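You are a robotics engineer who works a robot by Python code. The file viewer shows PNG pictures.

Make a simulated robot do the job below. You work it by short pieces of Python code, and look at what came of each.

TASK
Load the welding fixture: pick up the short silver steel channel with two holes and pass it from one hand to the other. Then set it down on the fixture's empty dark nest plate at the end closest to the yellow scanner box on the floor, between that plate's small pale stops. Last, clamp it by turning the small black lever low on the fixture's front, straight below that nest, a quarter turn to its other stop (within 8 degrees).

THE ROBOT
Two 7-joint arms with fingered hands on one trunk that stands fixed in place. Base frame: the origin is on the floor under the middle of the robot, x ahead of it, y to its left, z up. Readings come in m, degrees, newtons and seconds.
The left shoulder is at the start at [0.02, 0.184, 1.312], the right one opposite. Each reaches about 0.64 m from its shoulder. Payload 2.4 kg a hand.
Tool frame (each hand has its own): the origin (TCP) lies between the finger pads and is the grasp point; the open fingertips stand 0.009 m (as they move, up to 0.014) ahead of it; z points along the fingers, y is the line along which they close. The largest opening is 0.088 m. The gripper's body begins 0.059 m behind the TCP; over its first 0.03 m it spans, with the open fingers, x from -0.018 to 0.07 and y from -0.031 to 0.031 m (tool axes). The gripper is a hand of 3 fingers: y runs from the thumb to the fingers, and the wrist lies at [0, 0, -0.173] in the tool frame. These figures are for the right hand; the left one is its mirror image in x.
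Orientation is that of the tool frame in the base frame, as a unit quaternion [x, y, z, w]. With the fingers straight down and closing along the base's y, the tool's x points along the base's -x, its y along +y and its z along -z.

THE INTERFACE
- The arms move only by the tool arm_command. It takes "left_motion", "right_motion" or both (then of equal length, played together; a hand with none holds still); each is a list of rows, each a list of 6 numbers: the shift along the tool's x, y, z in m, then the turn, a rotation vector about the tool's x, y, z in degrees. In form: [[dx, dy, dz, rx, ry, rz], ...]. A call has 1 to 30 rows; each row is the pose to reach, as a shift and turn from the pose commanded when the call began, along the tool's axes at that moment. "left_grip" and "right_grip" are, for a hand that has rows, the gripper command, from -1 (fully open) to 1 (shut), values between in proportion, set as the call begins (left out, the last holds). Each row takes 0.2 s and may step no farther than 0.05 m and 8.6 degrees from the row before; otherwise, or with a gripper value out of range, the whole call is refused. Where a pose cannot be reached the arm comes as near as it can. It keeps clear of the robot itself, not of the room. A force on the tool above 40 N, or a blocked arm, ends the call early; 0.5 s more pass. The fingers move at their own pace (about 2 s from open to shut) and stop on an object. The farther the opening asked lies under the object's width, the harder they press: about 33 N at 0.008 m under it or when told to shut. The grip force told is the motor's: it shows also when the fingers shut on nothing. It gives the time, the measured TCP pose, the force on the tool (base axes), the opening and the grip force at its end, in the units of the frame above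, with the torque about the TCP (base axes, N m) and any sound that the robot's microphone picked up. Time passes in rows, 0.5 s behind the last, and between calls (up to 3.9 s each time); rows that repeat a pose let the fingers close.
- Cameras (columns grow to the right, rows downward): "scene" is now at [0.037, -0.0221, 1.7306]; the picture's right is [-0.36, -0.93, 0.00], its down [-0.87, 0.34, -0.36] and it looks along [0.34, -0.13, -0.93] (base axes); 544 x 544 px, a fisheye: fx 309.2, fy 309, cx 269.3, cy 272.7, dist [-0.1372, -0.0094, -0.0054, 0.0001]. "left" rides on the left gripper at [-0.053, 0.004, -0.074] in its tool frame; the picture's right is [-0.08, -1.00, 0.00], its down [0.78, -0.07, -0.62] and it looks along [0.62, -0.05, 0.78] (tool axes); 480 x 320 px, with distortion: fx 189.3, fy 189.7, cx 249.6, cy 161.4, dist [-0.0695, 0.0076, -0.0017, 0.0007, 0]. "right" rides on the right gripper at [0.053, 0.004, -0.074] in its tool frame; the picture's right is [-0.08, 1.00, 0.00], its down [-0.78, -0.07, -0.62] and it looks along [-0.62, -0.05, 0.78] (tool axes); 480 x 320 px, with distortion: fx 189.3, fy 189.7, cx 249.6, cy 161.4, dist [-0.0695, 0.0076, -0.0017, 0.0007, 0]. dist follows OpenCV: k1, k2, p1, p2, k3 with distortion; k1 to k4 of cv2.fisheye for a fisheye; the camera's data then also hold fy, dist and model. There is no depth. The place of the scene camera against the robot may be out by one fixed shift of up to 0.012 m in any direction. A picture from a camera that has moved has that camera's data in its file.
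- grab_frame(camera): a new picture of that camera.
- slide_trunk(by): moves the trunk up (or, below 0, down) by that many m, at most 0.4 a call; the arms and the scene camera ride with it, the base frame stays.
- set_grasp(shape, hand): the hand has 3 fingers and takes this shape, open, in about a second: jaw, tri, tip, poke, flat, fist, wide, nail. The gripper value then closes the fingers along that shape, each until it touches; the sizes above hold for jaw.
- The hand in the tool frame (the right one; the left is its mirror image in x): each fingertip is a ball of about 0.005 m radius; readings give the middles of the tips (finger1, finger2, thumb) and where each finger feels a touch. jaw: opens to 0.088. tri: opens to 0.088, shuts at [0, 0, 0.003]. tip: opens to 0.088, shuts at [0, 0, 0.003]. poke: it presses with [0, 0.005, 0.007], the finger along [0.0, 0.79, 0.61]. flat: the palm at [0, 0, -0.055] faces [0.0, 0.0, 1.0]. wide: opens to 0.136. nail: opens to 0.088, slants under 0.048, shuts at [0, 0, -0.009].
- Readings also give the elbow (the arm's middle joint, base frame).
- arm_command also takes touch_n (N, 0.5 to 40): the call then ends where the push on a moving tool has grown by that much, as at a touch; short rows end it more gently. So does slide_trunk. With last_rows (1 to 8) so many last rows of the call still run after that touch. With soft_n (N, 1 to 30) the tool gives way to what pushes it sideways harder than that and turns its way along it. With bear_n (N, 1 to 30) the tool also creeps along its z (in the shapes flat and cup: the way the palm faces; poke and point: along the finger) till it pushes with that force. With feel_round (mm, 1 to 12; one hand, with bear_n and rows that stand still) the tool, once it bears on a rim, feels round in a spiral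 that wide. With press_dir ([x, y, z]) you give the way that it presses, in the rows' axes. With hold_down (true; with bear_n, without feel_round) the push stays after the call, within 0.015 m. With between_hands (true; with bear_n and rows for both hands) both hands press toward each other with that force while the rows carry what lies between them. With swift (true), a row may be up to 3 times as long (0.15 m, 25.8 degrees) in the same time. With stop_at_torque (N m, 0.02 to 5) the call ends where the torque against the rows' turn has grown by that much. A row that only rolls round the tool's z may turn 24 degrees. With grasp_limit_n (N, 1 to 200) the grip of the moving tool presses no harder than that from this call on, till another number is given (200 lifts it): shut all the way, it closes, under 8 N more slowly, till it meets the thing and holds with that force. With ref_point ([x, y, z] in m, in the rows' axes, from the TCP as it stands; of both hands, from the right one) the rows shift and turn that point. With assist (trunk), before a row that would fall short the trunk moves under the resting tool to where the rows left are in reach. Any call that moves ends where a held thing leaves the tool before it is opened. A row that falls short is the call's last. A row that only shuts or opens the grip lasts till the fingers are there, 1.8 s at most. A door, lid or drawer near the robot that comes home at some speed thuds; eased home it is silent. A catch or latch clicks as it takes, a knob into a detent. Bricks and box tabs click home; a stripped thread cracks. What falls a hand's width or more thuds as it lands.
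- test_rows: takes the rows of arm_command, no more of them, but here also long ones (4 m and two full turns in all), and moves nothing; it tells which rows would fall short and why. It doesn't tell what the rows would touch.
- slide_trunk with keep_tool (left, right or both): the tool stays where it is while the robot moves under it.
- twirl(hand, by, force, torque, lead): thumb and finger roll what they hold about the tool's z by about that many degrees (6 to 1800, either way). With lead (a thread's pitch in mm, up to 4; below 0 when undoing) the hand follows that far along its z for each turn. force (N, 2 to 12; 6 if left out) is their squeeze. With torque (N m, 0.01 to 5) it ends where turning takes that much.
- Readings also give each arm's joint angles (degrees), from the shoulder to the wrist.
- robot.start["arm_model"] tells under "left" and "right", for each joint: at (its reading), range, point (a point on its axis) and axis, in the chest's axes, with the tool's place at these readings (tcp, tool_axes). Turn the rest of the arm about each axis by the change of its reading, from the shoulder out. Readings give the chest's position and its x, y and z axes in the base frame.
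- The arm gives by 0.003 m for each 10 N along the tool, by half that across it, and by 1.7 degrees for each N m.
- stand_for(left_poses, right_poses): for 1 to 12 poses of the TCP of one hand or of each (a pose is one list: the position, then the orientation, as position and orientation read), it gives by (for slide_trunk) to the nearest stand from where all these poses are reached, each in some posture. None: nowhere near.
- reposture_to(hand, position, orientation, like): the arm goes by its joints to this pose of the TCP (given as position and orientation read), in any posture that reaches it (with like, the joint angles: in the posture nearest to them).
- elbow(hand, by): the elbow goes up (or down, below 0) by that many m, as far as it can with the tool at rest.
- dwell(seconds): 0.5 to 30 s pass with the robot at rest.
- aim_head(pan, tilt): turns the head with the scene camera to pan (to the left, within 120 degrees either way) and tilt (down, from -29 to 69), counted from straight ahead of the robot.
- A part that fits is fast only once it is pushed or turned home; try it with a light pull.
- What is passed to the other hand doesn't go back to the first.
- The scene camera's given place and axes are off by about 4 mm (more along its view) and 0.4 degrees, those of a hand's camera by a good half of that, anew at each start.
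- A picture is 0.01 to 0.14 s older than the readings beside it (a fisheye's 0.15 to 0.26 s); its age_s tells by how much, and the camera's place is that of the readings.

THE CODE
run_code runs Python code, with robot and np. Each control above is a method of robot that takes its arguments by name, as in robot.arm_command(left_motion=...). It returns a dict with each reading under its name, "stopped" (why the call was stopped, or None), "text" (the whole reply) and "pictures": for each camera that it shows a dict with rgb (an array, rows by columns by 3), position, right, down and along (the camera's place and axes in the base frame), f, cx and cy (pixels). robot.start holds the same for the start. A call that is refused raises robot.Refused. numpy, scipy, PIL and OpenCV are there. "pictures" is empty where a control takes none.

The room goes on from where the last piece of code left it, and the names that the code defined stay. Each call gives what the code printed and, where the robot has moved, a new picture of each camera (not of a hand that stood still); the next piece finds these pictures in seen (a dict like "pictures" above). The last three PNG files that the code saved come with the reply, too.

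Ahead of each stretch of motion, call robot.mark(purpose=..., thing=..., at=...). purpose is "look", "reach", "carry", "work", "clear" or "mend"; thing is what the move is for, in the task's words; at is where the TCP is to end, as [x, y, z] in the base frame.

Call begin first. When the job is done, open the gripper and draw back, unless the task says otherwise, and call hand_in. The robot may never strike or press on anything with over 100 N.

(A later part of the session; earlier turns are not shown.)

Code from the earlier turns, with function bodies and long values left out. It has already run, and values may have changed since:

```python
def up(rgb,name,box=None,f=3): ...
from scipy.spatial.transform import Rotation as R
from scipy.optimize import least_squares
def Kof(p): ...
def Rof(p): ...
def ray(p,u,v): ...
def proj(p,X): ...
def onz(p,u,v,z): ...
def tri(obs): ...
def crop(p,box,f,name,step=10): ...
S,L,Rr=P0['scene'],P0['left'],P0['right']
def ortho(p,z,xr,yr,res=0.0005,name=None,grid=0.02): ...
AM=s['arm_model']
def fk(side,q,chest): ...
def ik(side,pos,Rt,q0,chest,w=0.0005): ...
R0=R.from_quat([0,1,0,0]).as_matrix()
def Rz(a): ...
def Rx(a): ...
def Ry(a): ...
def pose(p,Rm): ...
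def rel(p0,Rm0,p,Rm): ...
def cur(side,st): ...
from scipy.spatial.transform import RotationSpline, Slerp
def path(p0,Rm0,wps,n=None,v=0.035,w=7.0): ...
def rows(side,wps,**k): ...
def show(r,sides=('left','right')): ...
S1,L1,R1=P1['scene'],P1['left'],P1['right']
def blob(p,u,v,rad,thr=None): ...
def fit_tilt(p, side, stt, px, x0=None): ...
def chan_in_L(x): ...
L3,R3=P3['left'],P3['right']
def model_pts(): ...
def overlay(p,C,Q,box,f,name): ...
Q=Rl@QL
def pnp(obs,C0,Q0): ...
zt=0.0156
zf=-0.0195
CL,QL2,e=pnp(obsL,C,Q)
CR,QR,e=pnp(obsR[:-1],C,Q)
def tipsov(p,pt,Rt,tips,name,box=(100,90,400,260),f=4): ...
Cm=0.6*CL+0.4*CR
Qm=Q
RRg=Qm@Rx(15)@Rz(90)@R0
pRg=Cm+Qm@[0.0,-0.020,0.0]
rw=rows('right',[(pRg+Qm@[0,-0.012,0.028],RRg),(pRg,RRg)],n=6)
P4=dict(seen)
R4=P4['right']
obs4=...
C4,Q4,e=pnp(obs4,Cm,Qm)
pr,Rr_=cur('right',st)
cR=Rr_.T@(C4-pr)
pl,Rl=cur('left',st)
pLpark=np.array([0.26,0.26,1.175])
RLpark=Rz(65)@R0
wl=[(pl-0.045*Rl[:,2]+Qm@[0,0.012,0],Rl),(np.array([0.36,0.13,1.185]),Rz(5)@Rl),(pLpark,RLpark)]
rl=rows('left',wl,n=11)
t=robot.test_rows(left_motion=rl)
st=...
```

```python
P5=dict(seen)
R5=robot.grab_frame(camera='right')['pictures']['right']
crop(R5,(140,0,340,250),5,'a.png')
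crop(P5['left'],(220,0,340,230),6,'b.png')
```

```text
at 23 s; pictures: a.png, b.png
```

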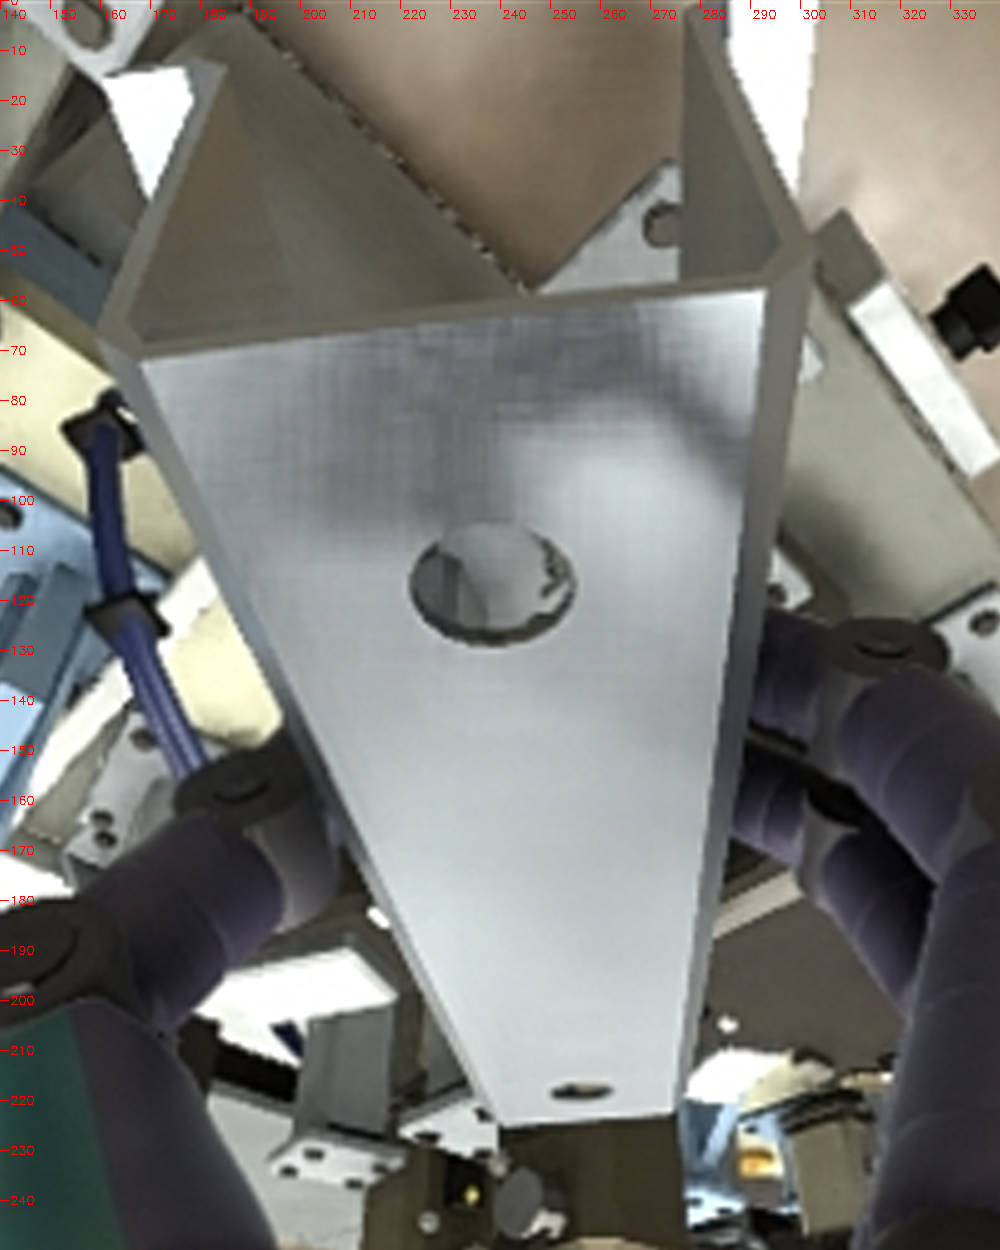

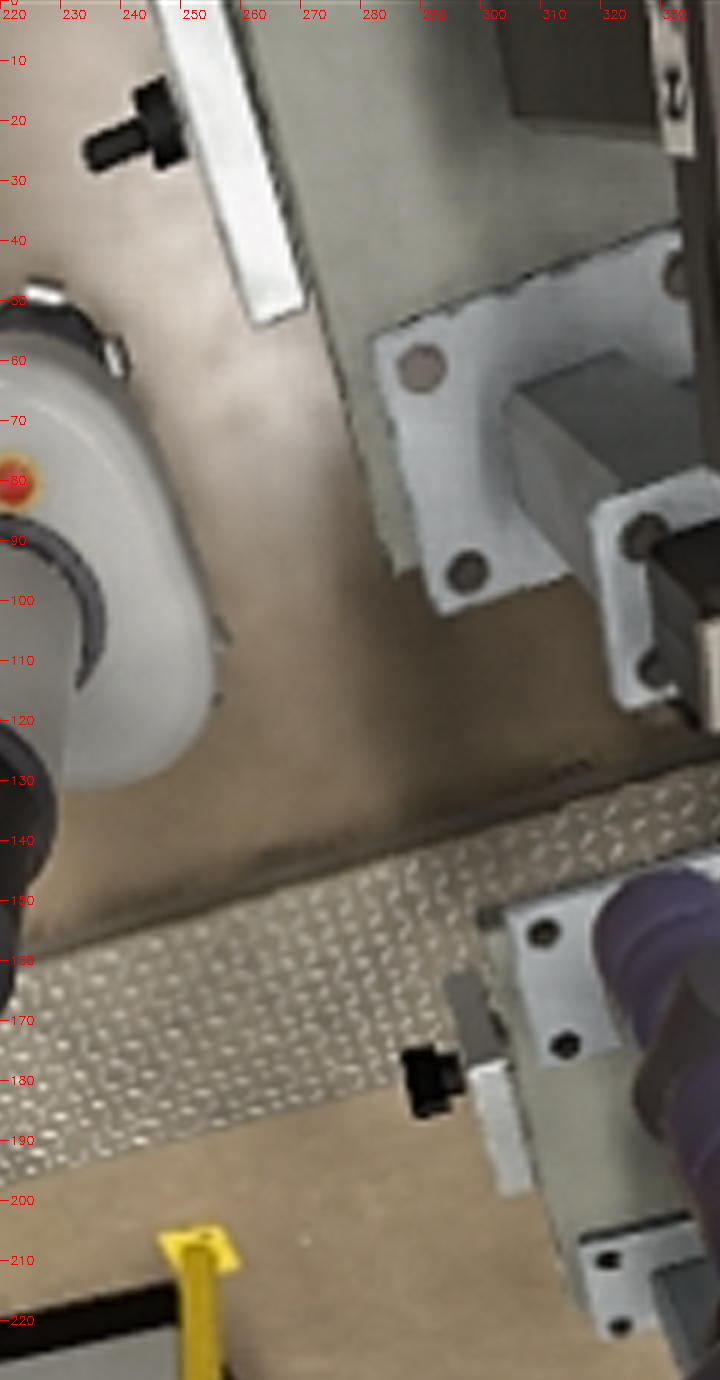

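```python
obs5=[(R5,[0,-0.0535,zt],(238.5,116.6)),(R5,[0,0.0535,zt],(256.2,218.2)),(R5,[0.0145,-0.07,zt],(168,72.5)),(R5,[-0.0145,-0.07,zt],(293.2,57.8)),
 (R5,[0.0145,0.07,zt],(239.7,225.3)),(R5,[-0.0145,0.07,zt],(275.2,222.8)),(R5,[0.025,-0.07,zf],(160.7,15.5))]
C5,Q5,e=pnp(obs5,C4,Q4); print(C5,R.from_matrix(Q5).as_euler('ZXY',degrees=True),e)
pr,Rr_=cur('right',st); cR=Rr_.T@(C5-pr); QRr=Rr_.T@Q5; print(cR,Q5.T@(pr-C5),R.from_matrix(Q5.T@Rr_@R0.T@Rz(-90)).as_euler('XYZ',degrees=True))
tilt=R.from_matrix(Q5.T@Rr_@R0.T@Rz(-90)).as_euler('XYZ',degrees=True)[0]
Rhand=lambda yaw,tl: Rz(yaw)@Rx(tl)@Rz(90)@R0
RRp=Rhand(-180,tilt); Cn=np.array([0.438,-0.349,1.0094]); pRp=Cn-RRp@cR; print(pRp)
pRabove=pRp+[0,0,0.05]
wr=[(np.array([0.345,-0.15,1.14]),Rhand(-100,tilt)),(np.array([0.41,-0.29,1.125]),Rhand(-163,tilt)),(pRabove,RRp)]
rw=rows('right',wr,n=25)
a=np.array([[0]*6]+rw); Rs=R.from_rotvec(np.radians(a[:,3:])); print(np.linalg.norm(np.diff(a[:,:3],axis=0),axis=1).max(),np.degrees((Rs[:-1].inv()*Rs[1:]).magnitude()).max())
for p_,Rm in path(pr,Rr_,wr,n=25)[::2]:
    Cx=p_+Rm@cR; Qx=Rm@QRr; print(np.round(p_,3),np.round(Cx+Qx@[0,0.07,-0.022],3),np.round(Cx+Qx@[0,-0.07,-0.022],3))
t=robot.test_rows(right_motion=rw+[rel(pr,Rr_,pRp,RRp)]); print(t['text'])
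```

```text
[ 0.3358 -0.0044  1.1195] [-40.1492  -6.9462  -0.5326] [-0.0391  0.5193  0.1128 -0.0179 -0.7732 -1.4278  0.7698  0.2505  0.6372
 -0.8589 -0.875  -0.29    0.0431  1.6239]
[-0.0173  0.0002  0.0108] [ 0.0003 -0.0199  0.0045] [19.0745  0.4541 -0.0346]
[ 0.4378 -0.3291  1.014 ]
0.028686954664499657 6.048964153894412
[ 0.324 -0.024  1.127] [0.382 0.04  1.09 ] [ 0.288 -0.063  1.107]
[ 0.325 -0.046  1.132] [0.395 0.006 1.096] [ 0.283 -0.078  1.11 ]
[ 0.329 -0.073  1.135] [ 0.408 -0.036  1.102] [ 0.282 -0.095  1.112]
[ 0.333 -0.099  1.138] [ 0.42  -0.079  1.107] [ 0.283 -0.111  1.114]
[ 0.339 -0.125  1.14 ] [ 0.428 -0.124  1.111] [ 0.288 -0.126  1.114]
[ 0.345 -0.152  1.14 ] [ 0.434 -0.169  1.113] [ 0.296 -0.142  1.113]
[ 0.354 -0.178  1.14 ] [ 0.436 -0.213  1.113] [ 0.307 -0.159  1.113]
[ 0.364 -0.205  1.138] [ 0.438 -0.257  1.111] [ 0.323 -0.176  1.111]
[ 0.377 -0.232  1.135] [ 0.439 -0.298  1.109] [ 0.343 -0.195  1.109]
[ 0.392 -0.259  1.131] [ 0.438 -0.336  1.105] [ 0.366 -0.216  1.105]
[ 0.408 -0.286  1.126] [ 0.436 -0.371  1.099] [ 0.392 -0.239  1.099]
[ 0.426 -0.314  1.094] [ 0.436 -0.403  1.068] [ 0.42  -0.264  1.068]
[ 0.438 -0.329  1.064] [ 0.438 -0.419  1.037] [ 0.438 -0.279  1.037]
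every row is in reach
right fingertips at the last pose, as now bent (base frame): [[0.456, -0.323, 1.01], [0.456, -0.338, 1.016], [0.417, -0.33, 1.014]]
at 23 s; pictures: scene
```

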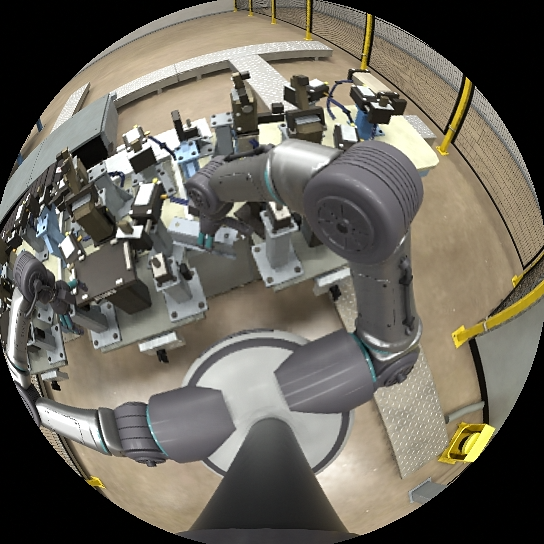

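```python
robot.mark(purpose='carry',thing='silver steel channel',at=list(map(float,pRp)))
st=robot.arm_command(right_motion=rw); show(st,('right',))
R6=robot.grab_frame(camera='right')['pictures']['right']
crop(R6,(100,0,400,260),4,'a.png')
```

```text
stopped: None
clock: 28.7
right_position: [0.4393, -0.3304, 1.0639]
right_orientation: [0.697, 0.697, -0.115, 0.122]
right_contact_force: [-0.2, -0.6, -2.3]
right_moment: [0.06, 0.01, -0.01]
right_finger_gap: 0.0294
right_grasp_force: 33.0
right_shape: jaw
right_fingertips: [[0.0073, 0.0177, 0.0043], [-0.0083, 0.018, 0.0025], [-0.0004, -0.0216, 0.002]]
right_touch: [[0.0083, 0.0166, 0.0029], [-0.0085, 0.0161, 0.003], [-0.0001, -0.0191, 0.0015]]
right_joint angles: [116.0, -3.3, -33.3, 58.7, 14.4, -57.8, -19.3]
right_elbow: [0.2456, -0.1842, 1.2954]
right joints allow a turn about the tool's z of: [210.0, -180.0]
trunk travel left (down, up): [-0.425, 0.405]
chest position: [0.0009, -0.0008, 1.2108]
chest axes: [[1.0, 0.0, -0.0004], [0.0, 1.0, 0.0], [0.0004, 0.0, 1.0]]
head pan, tilt: [-21.4, 68.8]
at 29 s; pictures: scene, right, a.png
```

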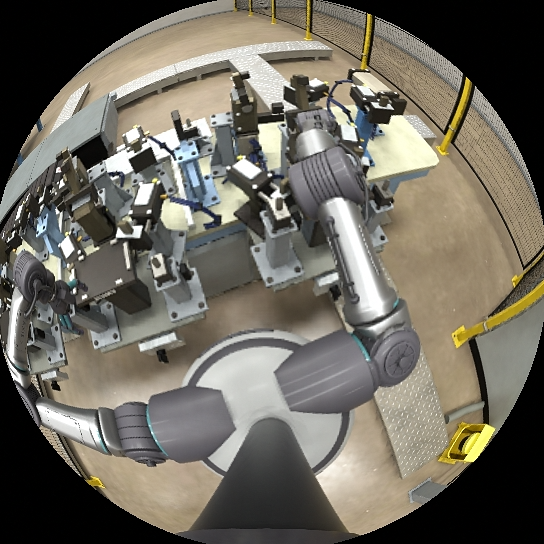

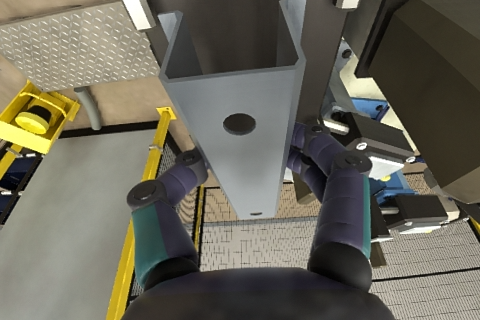

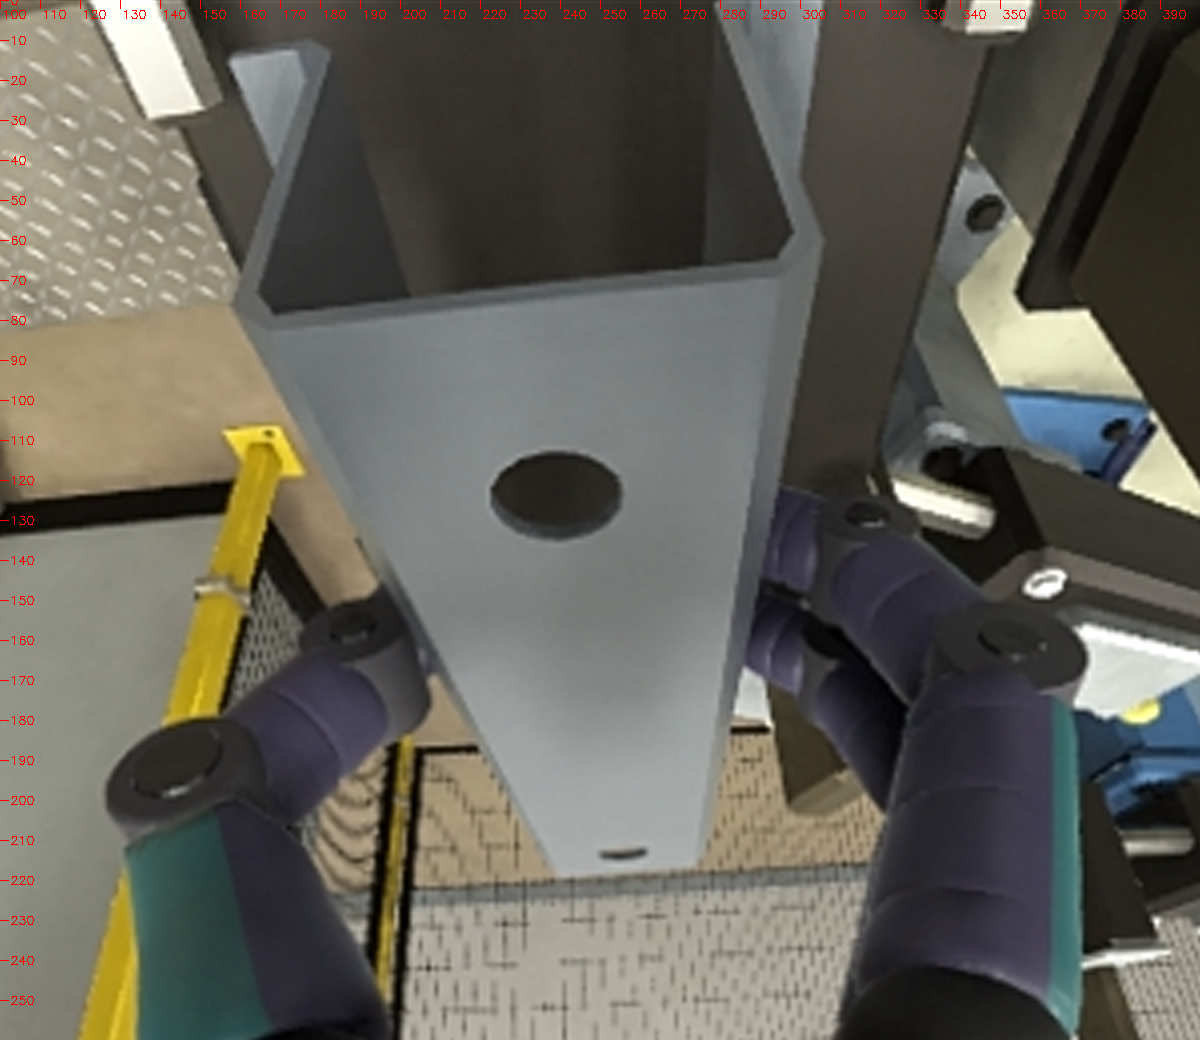

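```python
obs6=[(R6,[0,-0.0535,zt],(239,123.6)),(R6,[0,0.0535,zt],(255.7,213.2)),(R6,[0.0145,-0.07,zt],(168,82.3)),(R6,[-0.0145,-0.07,zt],(294.5,68.3)),
 (R6,[0.0145,0.07,zt],(239,219.3)),(R6,[-0.0145,0.07,zt],(273.8,216.7)),(R6,[0.025,-0.07,zf],(157.3,15))]
pr,Rr_=cur('right',st)
C6,Q6,e=pnp(obs6,pr+Rr_@cR,Rr_@QRr); print(C6,R.from_matrix(Q6).as_euler('ZXY',degrees=True),e)
for z in (0.993,0.997): print([onz(R6,u,v,z) for u,v in [(136.5,29.5),(150,27.5),(342,8.5),(356.5,8)]])
print([onz(R6,u,v,0.987) for u,v in [(145,33),(159,68),(347,12),(317,118)]])
print('stop fl corner',tri([(R1,241.3,79.8),(R6,136.5,29.5)]),tri([(R1,241.8,87.7),(R6,150,27.5)]))
print('stop bl corner',tri([(R1,248.8,152),(R6,342,8.5)]),tri([(R1,249.2,157),(R6,356.5,8)]))
```

```text
[ 0.4381 -0.349   1.0578] [179.8773  -3.1467  -0.1139] [-0.1234 -0.255  -0.2501 -0.2505 -1.0918 -1.0823  1.1379  0.4005  0.7301
 -0.7524 -0.7817 -0.1385  0.1465  1.7509]
[array([ 0.3781, -0.2976,  0.993 ]), array([ 0.3865, -0.2976,  0.993 ]), array([ 0.4958, -0.2981,  0.993 ]), array([ 0.5041, -0.2983,  0.993 ])]
[array([ 0.3802, -0.2962,  0.997 ]), array([ 0.3883, -0.2963,  0.997 ]), array([ 0.4941, -0.2968,  0.997 ]), array([ 0.5021, -0.2969,  0.997 ])]
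[array([ 0.3791, -0.3023,  0.987 ]), array([ 0.3773, -0.3258,  0.987 ]), array([ 0.502 , -0.3022,  0.987 ]), array([ 0.5022, -0.3897,  0.987 ])]
stop fl corner (array([ 0.3751, -0.2992,  0.9875]), [array([-0.1,  0.1]), array([-0.3, -0.4])]) (array([ 0.3849, -0.2991,  0.9895]), [array([ 0.2, -0.1]), array([0.3, 0.5])])
stop bl corner (array([ 0.4985, -0.3002,  0.9847]), [array([-0.4,  0.5]), array([-1.1, -1.6])]) (array([ 0.5062, -0.2997,  0.9881]), [array([-0.1,  0.2]), array([-0.4, -0.5])])
at 29 s; pictures: none, as the robot has not moved
```

```python
cR=Rr_.T@(C6-pr); QRr=Rr_.T@Q6
RRp=Rz(180)@QRr.T; Cn=np.array([0.4395,-0.3485,1.008]); pRp=Cn-RRp@cR; print(pRp)
robot.mark(purpose='carry',thing='silver steel channel',at=list(map(float,pRp)))
rw=rows('right',[(pRp+[0,0,0.018],RRp)],n=3)+[rel(pr,Rr_,pRp+[0,0,dz],RRp) for dz in (0.012,0.007,0.003,0.0,-0.003,-0.006,-0.009)]
st=robot.arm_command(right_motion=rw,touch_n=4); show(st,('right',))
R7=robot.grab_frame(camera='right')['pictures']['right']
crop(R7,(60,0,440,260),3.5,'a.png')
```

```text
[ 0.4406 -0.3296  1.0131]
stopped: None
clock: 31.9
right_position: [0.4393, -0.3279, 1.0061]
right_orientation: [0.694, 0.694, -0.133, 0.138]
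right_contact_force: [0.4, -1.1, 0.6]
right_moment: [0.02, -0.06, -0.01]
right_finger_gap: 0.0296
right_grasp_force: 32.9
right_shape: jaw
right_fingertips: [[0.0073, 0.0177, 0.0043], [-0.0083, 0.018, 0.0025], [-0.0005, -0.0217, 0.0017]]
right_touch: [[0.0082, 0.0156, 0.0034], [-0.0078, 0.0161, 0.0037], [0.0005, -0.0186, 0.0025]]
right_joint angles: [107.6, -4.6, -33.1, 58.4, 14.1, -50.3, -15.0]
right_elbow: [0.2547, -0.1813, 1.2634]
right joints allow a turn about the tool's z of: [210.0, -190.0]
trunk travel left (down, up): [-0.425, 0.405]
chest position: [0.0009, -0.0007, 1.2108]
chest axes: [[1.0, 0.0, -0.0003], [0.0, 1.0, 0.0], [0.0003, 0.0, 1.0]]
head pan, tilt: [-21.4, 68.8]
at 32 s; pictures: scene, right, a.png
```

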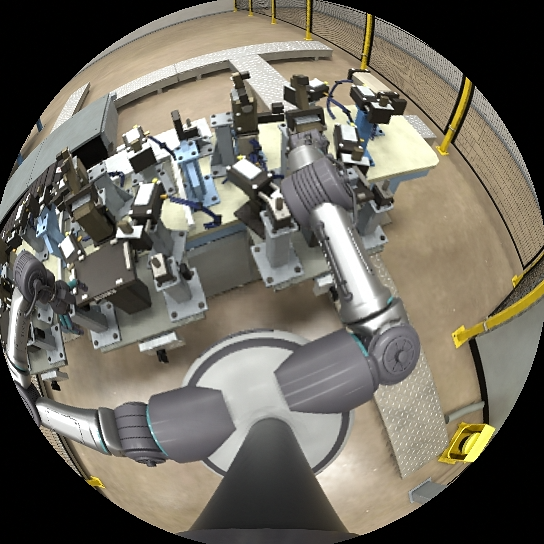

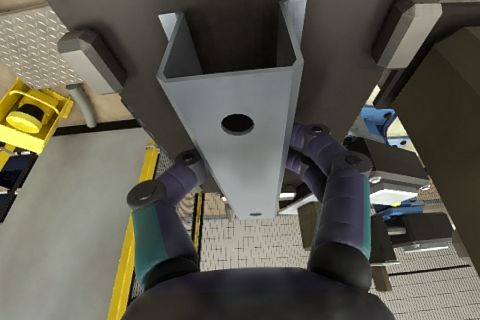

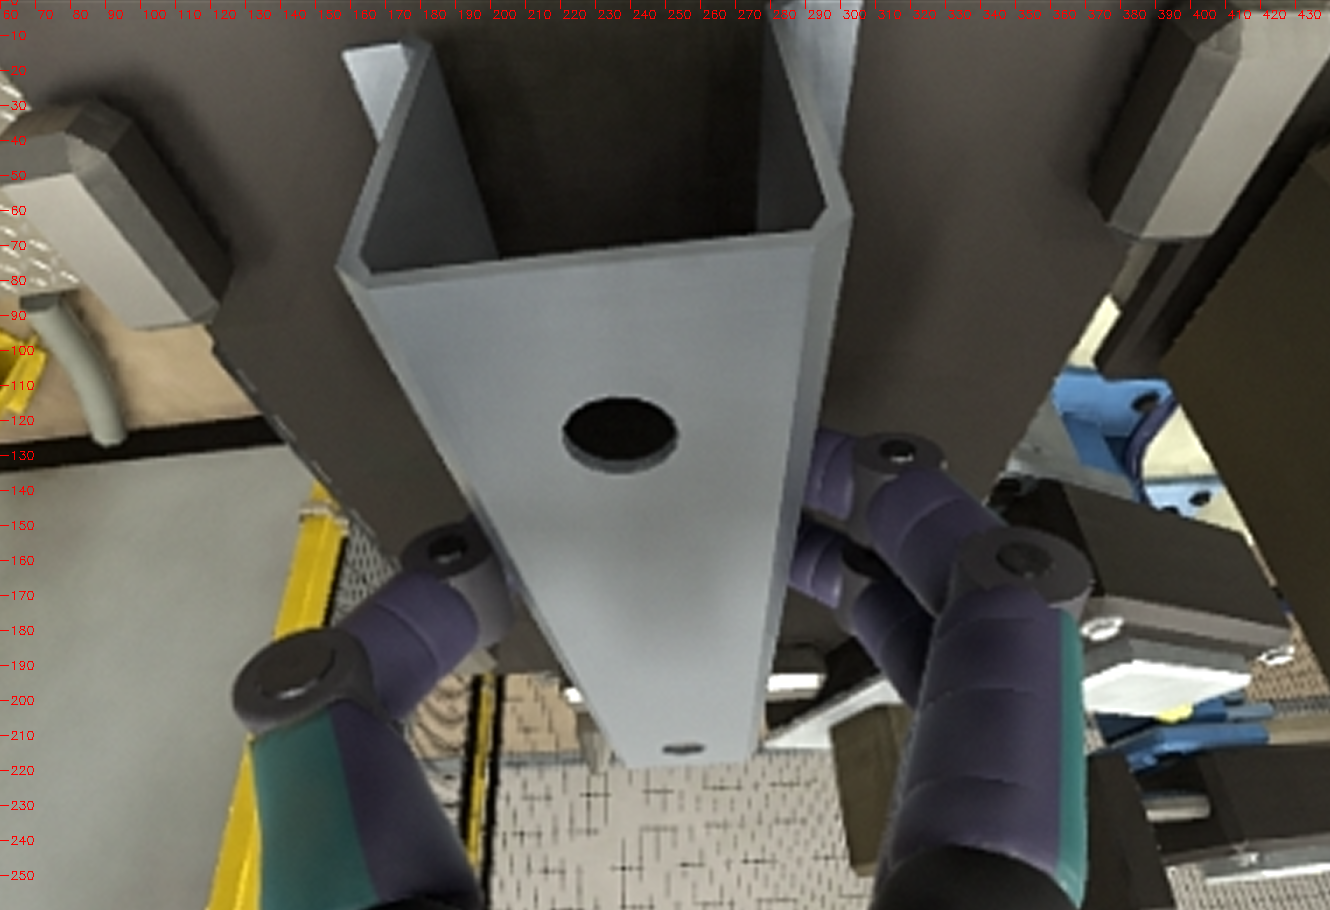

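```python
L5=P5['left']
print('post',onz(S,452,341,0),'scanner',onz(S,460,443,0.1),'cabinet',onz(S,464,345,0),onz(S,480,420,0))
print('lever top-front',tri([(L,413.5,92.5),(L5,289,186)]),'bottom-front',tri([(L,402.5,86.5),(L5,286.8,174.7)]))
print('block',tri([(L,1240/3,243/3),(L5,298.3,177.7)]))
qR=np.array(st['right_joint angles']); c0=np.array(st['chest position'])
Rtop=np.array([[0,0,1],[0,-1,0],[1,0,0.]]).T; Rbot=np.array([[0,0,-1],[0,1,0],[1,0,0.]]).T
pr,Rr_=cur('right',st)
for by in (-0.25,-0.32,-0.38):
  for nm,Rt in (('top',Rtop),('bot',Rbot)):
    q=qR.copy(); out=[]
    wps=[(pr+[0,0.01,0.07],Rr_),(np.array([0.25,-0.35,1.05]),Slerp([0,1],R.from_matrix([Rr_,Rt]))(0.45).as_matrix()),(np.array([0.16,-0.349,0.60-by]),Rt),(np.array([0.245,-0.349,0.60-by]),Rt)]
    for p_,Rm in path(pr,Rr_,wps):
        q,e=ik('right',p_,Rm,q,c0); out.append((q,e))
    print(by,nm,np.round(q),'maxerr',round(max(e for _,e in out),3),'elbow',fk('right',q,c0)[2][3]+[0,0,by])
```

```text
post [-0.2626 -1.2521  0.    ] scanner [-1.0838 -1.0453  0.1   ] cabinet [-0.3531 -1.3534  0.    ] [-1.114  -1.3671 -0.    ]
lever top-front (array([ 0.2338, -0.3311,  0.6546]), [array([0.5, 0.7]), array([ 0.2, -0.7])]) bottom-front (array([ 0.2341, -0.3368,  0.5755]), [array([0.3, 0.4]), array([ 0.1, -0.4])])
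block (array([ 0.2806, -0.2862,  0.6684]), [array([-0.3, -0.3]), array([-0.1,  0.3])])
-0.25 top [ 169.  123.  -59.   74.   77.  -71. -103.] maxerr 0.0 elbow [ 0.0052 -0.3726  0.8108]
-0.25 bot [  37.   52.   41.   74.  -63.  101. -100.] maxerr 0.404 elbow [ 0.1013 -0.3626  0.8199]
-0.32 top [ 169.  105.  -65.   99.   90.  -75. -114.] maxerr 0.0 elbow [ 0.0155 -0.4103  0.8062]
-0.32 bot [  57.   67.   30.   99.  -72.   98. -110.] maxerr 0.415 elbow [ 0.0952 -0.4009  0.8149]
-0.38 top [ 169.   90.  -66.  116.   96.  -79. -117.] maxerr 0.0 elbow [ 0.026  -0.4242  0.8042]
-0.38 bot [  94.   69.   -7.  116.  -72.  101. -112.] maxerr 0.425 elbow [ 0.1065 -0.4091  0.8112]
at 32 s; pictures: none, as the robot has not moved
```

```python
rng=np.random.default_rng(0)
def ik_el(side,pos,Rt,q0,chest,el):
    rg=np.array(AM[side]['range']); q0=np.clip(np.array(q0,float),rg[:,0]+1.01,rg[:,1]-1.01)
    def f(q):
        p,Rm,pts=fk(side,q,chest)
        return np.r_[(p-pos)*10,R.from_matrix(Rm@Rt.T).as_rotvec(),0.03*(pts[3]-el)]
    r=least_squares(f,q0,bounds=(rg[:,0]+1,rg[:,1]-1))
    return r.x,np.linalg.norm(r.fun[:6])
for by in (-0.24,-0.32):
  c2=c0+[0,0,by]; print('by',by)
  for eln,el in (('back',[-0.3,-0.3,0.8]),('back-out',[-0.15,-0.5,0.8]),('out',[0.05,-0.6,0.85])):
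    for nm,Rt in (('top',Rtop),('side+y',Rx(-90)@Rtop),('bot',Rbot),('side-y',Rx(90)@Rtop)):
        sols=[]
        for j7 in (-120,0,120):
            q,e=ik_el('right',np.array([0.245,-0.345,0.61]),Rt,[0,40,0,70,0,45,j7],c2,np.array(el))
            sols.append((round(e,2)+0.1*np.linalg.norm(fk('right',q,c2)[2][3]-el),q,e))
        _,q,e=min(sols,key=lambda a:a[0]); print('  ',eln,nm,np.round(q),round(e,3),np.round(fk('right',q,c2)[2][3],2))
```

```text
by -0.24
   back top [ -24.   49.  146.   74. -118.   60.   80.] 0.0 [-0.03 -0.36  0.81]
   back side+y [ -24.    5. -146.   74.  141.   50.   47.] 0.0 [-0.05 -0.22  0.75]
   back bot [ -24.    5. -146.   74.  141.   50.  -43.] 0.0 [-0.05 -0.22  0.75]
   back side-y [ -24.    5. -146.   74.  141.   50. -133.] 0.0 [-0.05 -0.22  0.75]
   back-out top [ -24.   49.  146.   74. -118.   60.   80.] 0.0 [-0.03 -0.36  0.81]
   back-out side+y [ -24.   49.  146.   74. -118.   60.  -10.] 0.0 [-0.03 -0.36  0.81]
   back-out bot [ -24.   49.  146.   74. -118.   60. -100.] 0.0 [-0.03 -0.36  0.81]
   back-out side-y [ -24.   49.  146.   74. -118.   60.  170.] 0.0 [-0.03 -0.36  0.81]
   out top [ 10.  59.  86.  74. -86.  84.  75.] 0.0 [ 0.05 -0.38  0.83]
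   out side+y [ 10.  59.  86.  74. -86.  84. -15.] 0.0 [ 0.05 -0.38  0.83]
   out bot [  10.   59.   86.   74.  -86.   83. -105.] 0.0 [ 0.05 -0.38  0.83]
   out side-y [ 10.  59.  86.  74. -86.  84. 165.] 0.0 [ 0.05 -0.38  0.83]
by -0.32
   back top [-36.  72. 146. 103. -96.  66.  65.] 0.0 [-0.01 -0.41  0.81]
   back side+y [ -36.    6. -146.  103.  135.   35.   65.] 0.0 [-0.1  -0.22  0.69]
   back bot [ -36.    6. -146.  103.  135.   35.  -25.] 0.0 [-0.1  -0.22  0.69]
   back side-y [ -36.    6. -146.  103.  135.   35. -115.] 0.0 [-0.1  -0.22  0.69]
   back-out top [-36.  72. 146. 103. -96.  66.  65.] 0.0 [-0.01 -0.41  0.81]
   back-out side+y [-36.  72. 146. 103. -96.  66. -25.] 0.0 [-0.01 -0.41  0.81]
   back-out bot [ -36.   72.  146.  103.  -96.   66. -115.] 0.0 [-0.01 -0.41  0.81]
   back-out side-y [-36.  72. 146. 103. -96.  66. 155.] 0.0 [-0.01 -0.41  0.81]
   out top [ 23.  78.  75. 103. -84.  84.  65.] 0.0 [ 0.04 -0.41  0.82]
   out side+y [ 23.  78.  75. 103. -84.  84. -25.] 0.0 [ 0.04 -0.41  0.82]
   out bot [  23.   78.   75.  103.  -84.   84. -115.] 0.0 [ 0.04 -0.41  0.82]
   out side-y [ 23.  78.  75. 103. -84.  84. 155.] 0.0 [ 0.04 -0.41  0.82]
at 32 s; pictures: none, as the robot has not moved
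```

```python
def lever_path(Rt,zrel,n=None):
    sl=Slerp([0,1],R.from_matrix([Rr_,Rt]))
    return [(pr+[-0.002,0.015,0.055],Rr_),(np.array([0.36,-0.33,1.085]),sl(0.12).as_matrix()),(np.array([0.24,-0.345,1.04]),sl(0.5).as_matrix()),(np.array([0.16,-0.345,zrel]),Rt)]
for by in (-0.24,-0.30):
  for nm,Rt in (('top',Rtop),('bot',Rbot)):
    rw=rows('right',lever_path(Rt,0.61-by),n=24)
    g_=np.array([0.245,-0.345,0.61-by])
    for sg in (1,-1):
        t=robot.test_rows(right_motion=rw+[rel(pr,Rr_,g_,Rt),rel(pr,Rr_,g_,Rx(sg*48)@Rt),rel(pr,Rr_,g_,Rx(sg*96)@Rt)]); print(by,nm,sg,t['text'].split('\n')[0])
```

```text
-0.24 top 1 right hand would fall short: row 27 (row 27: joint 1, 7 at its end (1 is at the shoulder); short by 0.001 m and 71.0 degrees; another posture of the arm reaches the last pose; with assist the robot looks for a place from which the rows are in reach)
-0.24 top -1 right hand would fall short: row 27 (row 27: joint 2, 7 at its end (1 is at the shoulder); short by 0.001 m and 6.0 degrees; another posture of the arm reaches the last pose; with assist the robot looks for a place from which the rows are in reach)
-0.24 bot 1 right hand would fall short: row 11, 12, 13, 14, 15, 16, 17, 18, 19, 20, 21, 22, 23, 24, 25, 26 (row 11: joint 4 at its end (1 is at the shoulder); short by 0.014 m and 5.0 degrees; another posture of the arm reaches the last pose; with assist the robot looks for a place from which the rows are in reach)
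-0.24 bot -1 right hand would fall short: row 11, 12, 13, 14, 15, 16, 17, 18, 19, 20, 21, 22, 23, 24, 25, 26 (row 11: joint 4 at its end (1 is at the shoulder); short by 0.014 m and 5.0 degrees; another posture of the arm reaches the last pose; with assist the robot looks for a place from which the rows are in reach)
-0.3 top 1 right hand would fall short: row 27 (row 27: joint 6, 7 at its end (1 is at the shoulder); short by 0.002 m and 25.0 degrees; another posture of the arm reaches the last pose; with assist the robot looks for a place from which the rows are in reach)
-0.3 top -1 right hand would fall short: row 27 (row 27: joint 2, 7 at its end (1 is at the shoulder); short by 0.001 m and 6.0 degrees; another posture of the arm reaches the last pose; with assist the robot looks for a place from which the rows are in reach)
-0.3 bot 1 right hand would fall short: row 11, 12, 13, 14, 15, 16, 17, 18, 19, 20, 21, 22, 23, 24, 25, 26 (row 11: joint 4 at its end (1 is at the shoulder); short by 0.014 m and 4.0 degrees; another posture of the arm reaches the last pose; with assist the robot looks for a place from which the rows are in reach)
-0.3 bot -1 right hand would fall short: row 11, 12, 13, 14, 15, 16, 17, 18, 19, 20, 21, 22, 23, 24, 25, 26 (row 11: joint 4 at its end (1 is at the shoulder); short by 0.014 m and 4.0 degrees; another posture of the arm reaches the last pose; with assist the robot looks for a place from which the rows are in reach)
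at 32 s; pictures: scene
```

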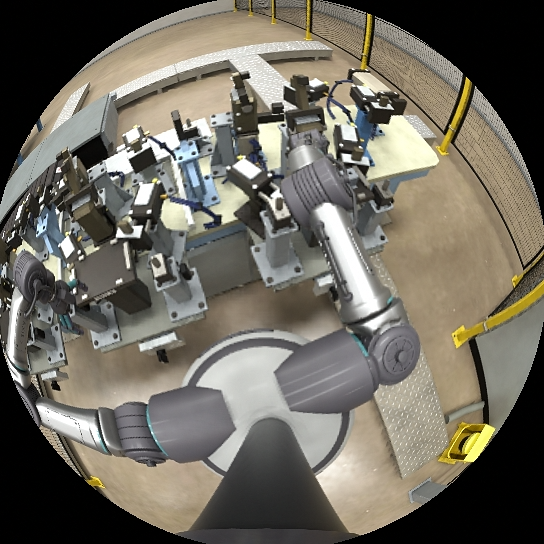

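```python
by=-0.27
qa,e=ik('right',pr+[-0.002,0.015,0.055],Rr_,qR,c0); 
qb,e2=ik('right',np.array([0.31,-0.35,1.09]),Rx(10)@Rr_,qa+[20,15,10,30,10,0,0],c0)
qc,e3=ik_el('right',np.array([0.16,-0.345,0.61-by]),Rbot,[15,70,80,90,95,-80,70],c0,np.array([0.05,-0.6,1.1]))
print(np.round(qa),np.round(qb),np.round(qc),e,e2,e3)
from scipy.interpolate import PchipInterpolator
fq=PchipInterpolator([0,0.3,1],[qa,qb,qc])
for t_ in np.linspace(0,1,15):
    p_,Rm,pts=fk('right',fq(t_),c0); print(np.round(p_,3),np.round(Rm[:,2],2),np.round(Rm[:,0],2),np.round(pts[3],2),np.round(fq(t_)))
```

```text
[116.  -8. -33.  63.  14. -56. -16.] [146.   1. -31. 106.   9. -38. -32.] [   6.   67.   74.   87.   93. -101.   70.] 3.888963630547591e-06 2.308370664260989e-05 1.9994870597840715e-05
[ 0.437 -0.313  1.061] [ 0.01 -0.38 -0.93] [ 0.    0.93 -0.38] [ 0.24 -0.17  1.3 ] [116.  -8. -33.  63.  14. -56. -16.]
[ 0.409 -0.342  1.101] [ 0.05 -0.39 -0.92] [-0.02  0.92 -0.39] [ 0.22 -0.17  1.34] [128.  -7. -33.  77.  11. -49. -23.]
[ 0.368 -0.356  1.111] [ 0.05 -0.35 -0.93] [-0.02  0.93 -0.36] [ 0.2  -0.18  1.37] [137.  -5. -33.  90.   9. -43. -28.]
[ 0.331 -0.356  1.103] [ 0.03 -0.29 -0.96] [-0.01  0.96 -0.29] [ 0.18 -0.19  1.39] [143.  -3. -32. 101.   9. -40. -31.]
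[ 0.311 -0.351  1.092] [ 0.01 -0.22 -0.98] [-0.    0.98 -0.22] [ 0.17 -0.2   1.4 ] [146.   0. -31. 106.   9. -38. -32.]
[ 0.307 -0.342  1.077] [-0.01 -0.15 -0.99] [ 0.02  0.99 -0.15] [ 0.18 -0.21  1.39] [145.   4. -29. 106.   9. -38. -31.]
[ 0.301 -0.317  1.046] [-0.07 -0.01 -1.  ] [ 0.09  1.   -0.01] [ 0.19 -0.23  1.38] [141.   8. -25. 106.  12. -40. -29.]
[ 0.286 -0.273  1.007] [-0.17  0.19 -0.97] [0.23 0.96 0.15] [ 0.2  -0.25  1.36] [135.  13. -18. 106.  16. -42. -24.]
[ 0.263 -0.216  0.972] [-0.28  0.44 -0.85] [0.45 0.85 0.29] [ 0.22 -0.27  1.32] [125.  18. -10. 105.  23. -46. -16.]
[ 0.236 -0.152  0.951] [-0.34  0.7  -0.62] [0.73 0.62 0.3 ] [ 0.23 -0.29  1.27] [113.  25.   0. 104.  31. -52.  -7.]
[ 0.218 -0.098  0.949] [-0.27  0.92 -0.29] [0.95 0.3  0.09] [ 0.23 -0.31  1.21] [ 98.  32.  12. 102.  41. -58.   4.]
[ 0.223 -0.075  0.953] [0.02 1.   0.04] [ 0.94 -0.01 -0.33] [ 0.2  -0.33  1.15] [ 79.  40.  26. 100.  52. -67.  18.]
[ 0.24  -0.107  0.938] [0.47 0.86 0.21] [ 0.63 -0.16 -0.76] [ 0.16 -0.35  1.1 ] [ 58.  48.  40.  97.  64. -76.  33.]
[ 0.23  -0.204  0.899] [0.86 0.48 0.14] [ 0.22 -0.11 -0.97] [ 0.09 -0.37  1.08] [ 34.  57.  57.  92.  78. -88.  50.]
[ 0.16  -0.345  0.88 ] [ 1.  0. -0.] [-0. -0. -1.] [ 0.03 -0.39  1.09] [   6.   67.   74.   87.   93. -101.   70.]
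at 32 s; pictures: none, as the robot has not moved
```

```python
def lever_path(zrel,yo=-0.38,xe=0.16,z3=0.94,pit=25):
    return [(pr+[-0.002,0.015,0.055],Rr_),(np.array([0.31,-0.345,1.08]),Rx(-8)@Rz(-62)@R0),(np.array([0.22,yo,z3]),Ry(-pit)@Rz(-25)@R0),(np.array([xe,-0.345,zrel]),Rbot)]
for by in (-0.24,-0.30):
  for yo in (-0.35,-0.42):
    rw=rows('right',lever_path(0.61-by,yo),n=25)
    g_=np.array([0.245,-0.345,0.61-by])
    for sg in (1,-1):
        t=robot.test_rows(right_motion=rw+[rel(pr,Rr_,g_,Rbot),rel(pr,Rr_,g_,Rx(sg*48)@Rbot),rel(pr,Rr_,g_,Rx(sg*96)@Rbot)]); print(by,yo,sg,t['text'].split('\n')[0][:200])
```

```text
-0.24 -0.35 1 every row is in reach
-0.24 -0.35 -1 right hand would fall short: row 28 (row 28: joint 2, 7 at its end (1 is at the shoulder); short by 0.002 m and 7.0 degrees; another posture of the arm reaches the last pose; with assist the robot loo
-0.24 -0.42 1 every row is in reach
-0.24 -0.42 -1 right hand would fall short: row 28 (row 28: joint 2, 7 at its end (1 is at the shoulder); short by 0.002 m and 7.0 degrees; another posture of the arm reaches the last pose; with assist the robot loo
-0.3 -0.35 1 every row is in reach
-0.3 -0.35 -1 right hand would fall short: row 28 (row 28: joint 2, 7 at its end (1 is at the shoulder); short by 0.003 m and 6.0 degrees; another posture of the arm reaches the last pose; with assist the robot loo
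-0.3 -0.42 1 every row is in reach
-0.3 -0.42 -1 right hand would fall short: row 28 (row 28: joint 2, 7 at its end (1 is at the shoulder); short by 0.003 m and 6.0 degrees; another posture of the arm reaches the last pose; with assist the robot loo
at 32 s; pictures: scene
```

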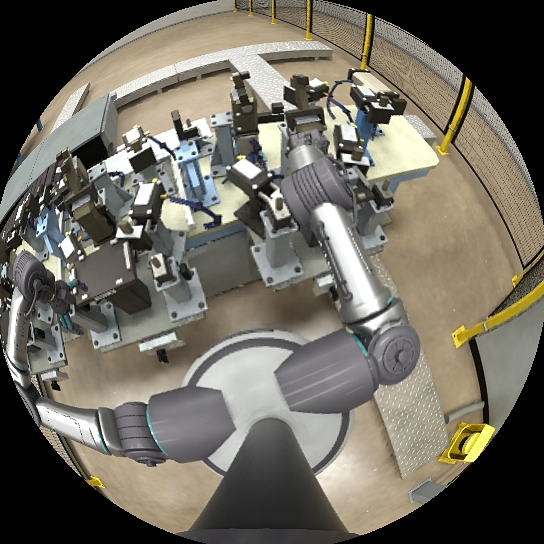

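```python
robot.mark(purpose='clear',thing='silver steel channel',at=list(map(float,pr+[-0.002,0.015,0.055])))
st=robot.arm_command(right_motion=[[0]*6],right_grip=-0.55); print(st['stopped'],st['right_finger_gap'],st['right_contact_force'],st['right_position'])
if st['right_finger_gap']>0.055:
    pr,Rr_=cur('right',st)
    rw=rows('right',lever_path(0.88,-0.37),n=23)
    a=np.array([[0]*6]+rw); Rs=R.from_rotvec(np.radians(a[:,3:])); print(np.linalg.norm(np.diff(a[:,:3],axis=0),axis=1).max(),np.degrees((Rs[:-1].inv()*Rs[1:]).magnitude()).max())
    t=robot.test_rows(right_motion=rw); print(t['text'])
    if 'every row' in t['text']:
        robot.mark(purpose='reach',thing='small black lever',at=[0.245,-0.345,0.61])
        st=robot.arm_command(right_motion=rw); show(st)
```

```text
None 0.0679 [-0.3, -0.9, 0.0] [0.4392, -0.3285, 1.0054]
0.03978999025219197 7.326391618231647
every row is in reach
right fingertips at the last pose, as now bent (base frame): [[0.163, -0.306, 0.872], [0.164, -0.306, 0.888], [0.163, -0.385, 0.88]]
stopped: None
clock: 38.7
left_position: [0.2579, 0.2599, 1.1756]
left_orientation: [-0.537, 0.844, -0.002, -0.003]
left_contact_force: [0.1, -0.9, 0.6]
left_moment: [-0.03, 0.03, -0.02]
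left_finger_gap: 0.0709
left_grasp_force: 0.1
left_shape: jaw
left_fingertips: [[-0.009, 0.04, 0.0041], [0.0088, 0.0403, 0.0043], [-0.0007, -0.0412, 0.0029]]
left_joint angles: [158.5, 64.3, 43.1, 117.0, 120.3, 95.0, 17.6]
left_elbow: [0.0837, 0.3923, 1.3182]
right_position: [0.1592, -0.3446, 0.8808]
right_orientation: [0.0, 0.708, 0.0, 0.706]
right_contact_force: [-0.1, -0.1, 0.6]
right_moment: [0.01, -0.02, -0.02]
right_finger_gap: 0.0682
right_grasp_force: 0.1
right_shape: jaw
right_fingertips: [[0.0079, 0.0389, 0.0026], [-0.0079, 0.0385, 0.0042], [-0.0005, -0.0402, 0.0029]]
right_joint angles: [148.0, 116.2, -53.3, 87.4, -104.0, 83.3, -108.4]
right_elbow: [-0.0343, -0.39, 1.0974]
right joints allow a turn about the tool's z of: [280.0, -60.0]
trunk travel left (down, up): [-0.425, 0.405]
chest position: [-0.0006, -0.0008, 1.2135]
chest axes: [[1.0, 0.0, -0.0001], [0.0, 1.0, 0.0], [0.0001, 0.0, 1.0]]
head pan, tilt: [-21.4, 68.8]
at 39 s; pictures: scene, right
```

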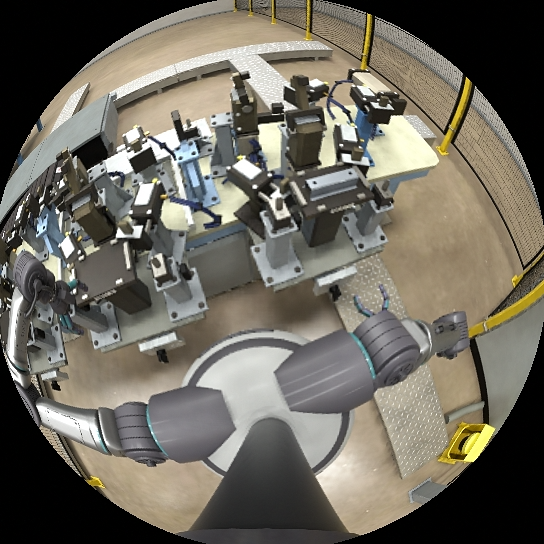

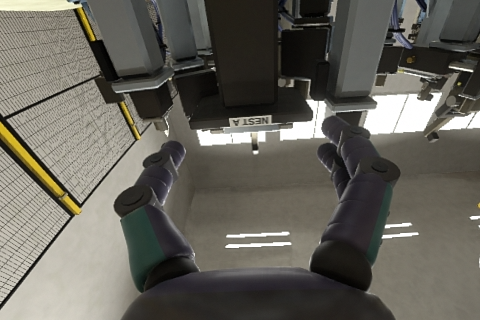

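```python
P8=dict(seen)
st=robot.slide_trunk(by=-0.27); show(st)
R9=robot.grab_frame(camera='right')['pictures']['right']
crop(R9,(100,0,400,220),5,'a.png')
ortho(P8['scene'],0.997,(0.33,0.56),(-0.52,-0.17),0.0004,'b.png')
```

```text
stopped: None
clock: 42.6
left_position: [0.2581, 0.2611, 0.9064]
left_orientation: [-0.537, 0.844, -0.002, -0.003]
left_contact_force: [-0.8, 0.2, -0.4]
left_moment: [-0.04, 0.02, 0.02]
left_finger_gap: 0.0709
left_grasp_force: 0.0
left_shape: jaw
left_fingertips: [[-0.009, 0.04, 0.0041], [0.0088, 0.0403, 0.0043], [-0.0007, -0.0412, 0.0029]]
left_joint angles: [158.3, 64.3, 43.1, 116.9, 120.2, 94.9, 17.5]
left_elbow: [0.0825, 0.3901, 1.0481]
right_position: [0.1597, -0.344, 0.6113]
right_orientation: [0.0, 0.709, -0.001, 0.705]
right_contact_force: [-0.6, -0.5, -0.2]
right_moment: [-0.01, -0.03, -0.01]
right_finger_gap: 0.0682
right_grasp_force: 0.0
right_shape: jaw
right_fingertips: [[0.0079, 0.0389, 0.0026], [-0.0079, 0.0385, 0.0042], [-0.0005, -0.0402, 0.0029]]
right_joint angles: [149.5, 115.9, -55.4, 87.1, -103.2, 83.9, -108.5]
right_elbow: [-0.0318, -0.3907, 0.8283]
trunk travel left (down, up): [-0.155, 0.675]
chest position: [0.0002, 0.0001, 0.9436]
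chest axes: [[1.0, 0.0, -0.0001], [0.0, 1.0, 0.0], [0.0001, 0.0, 1.0]]
head pan, tilt: [-21.4, 68.8]
at 43 s; pictures: scene, right, left, a.png, b.png
```

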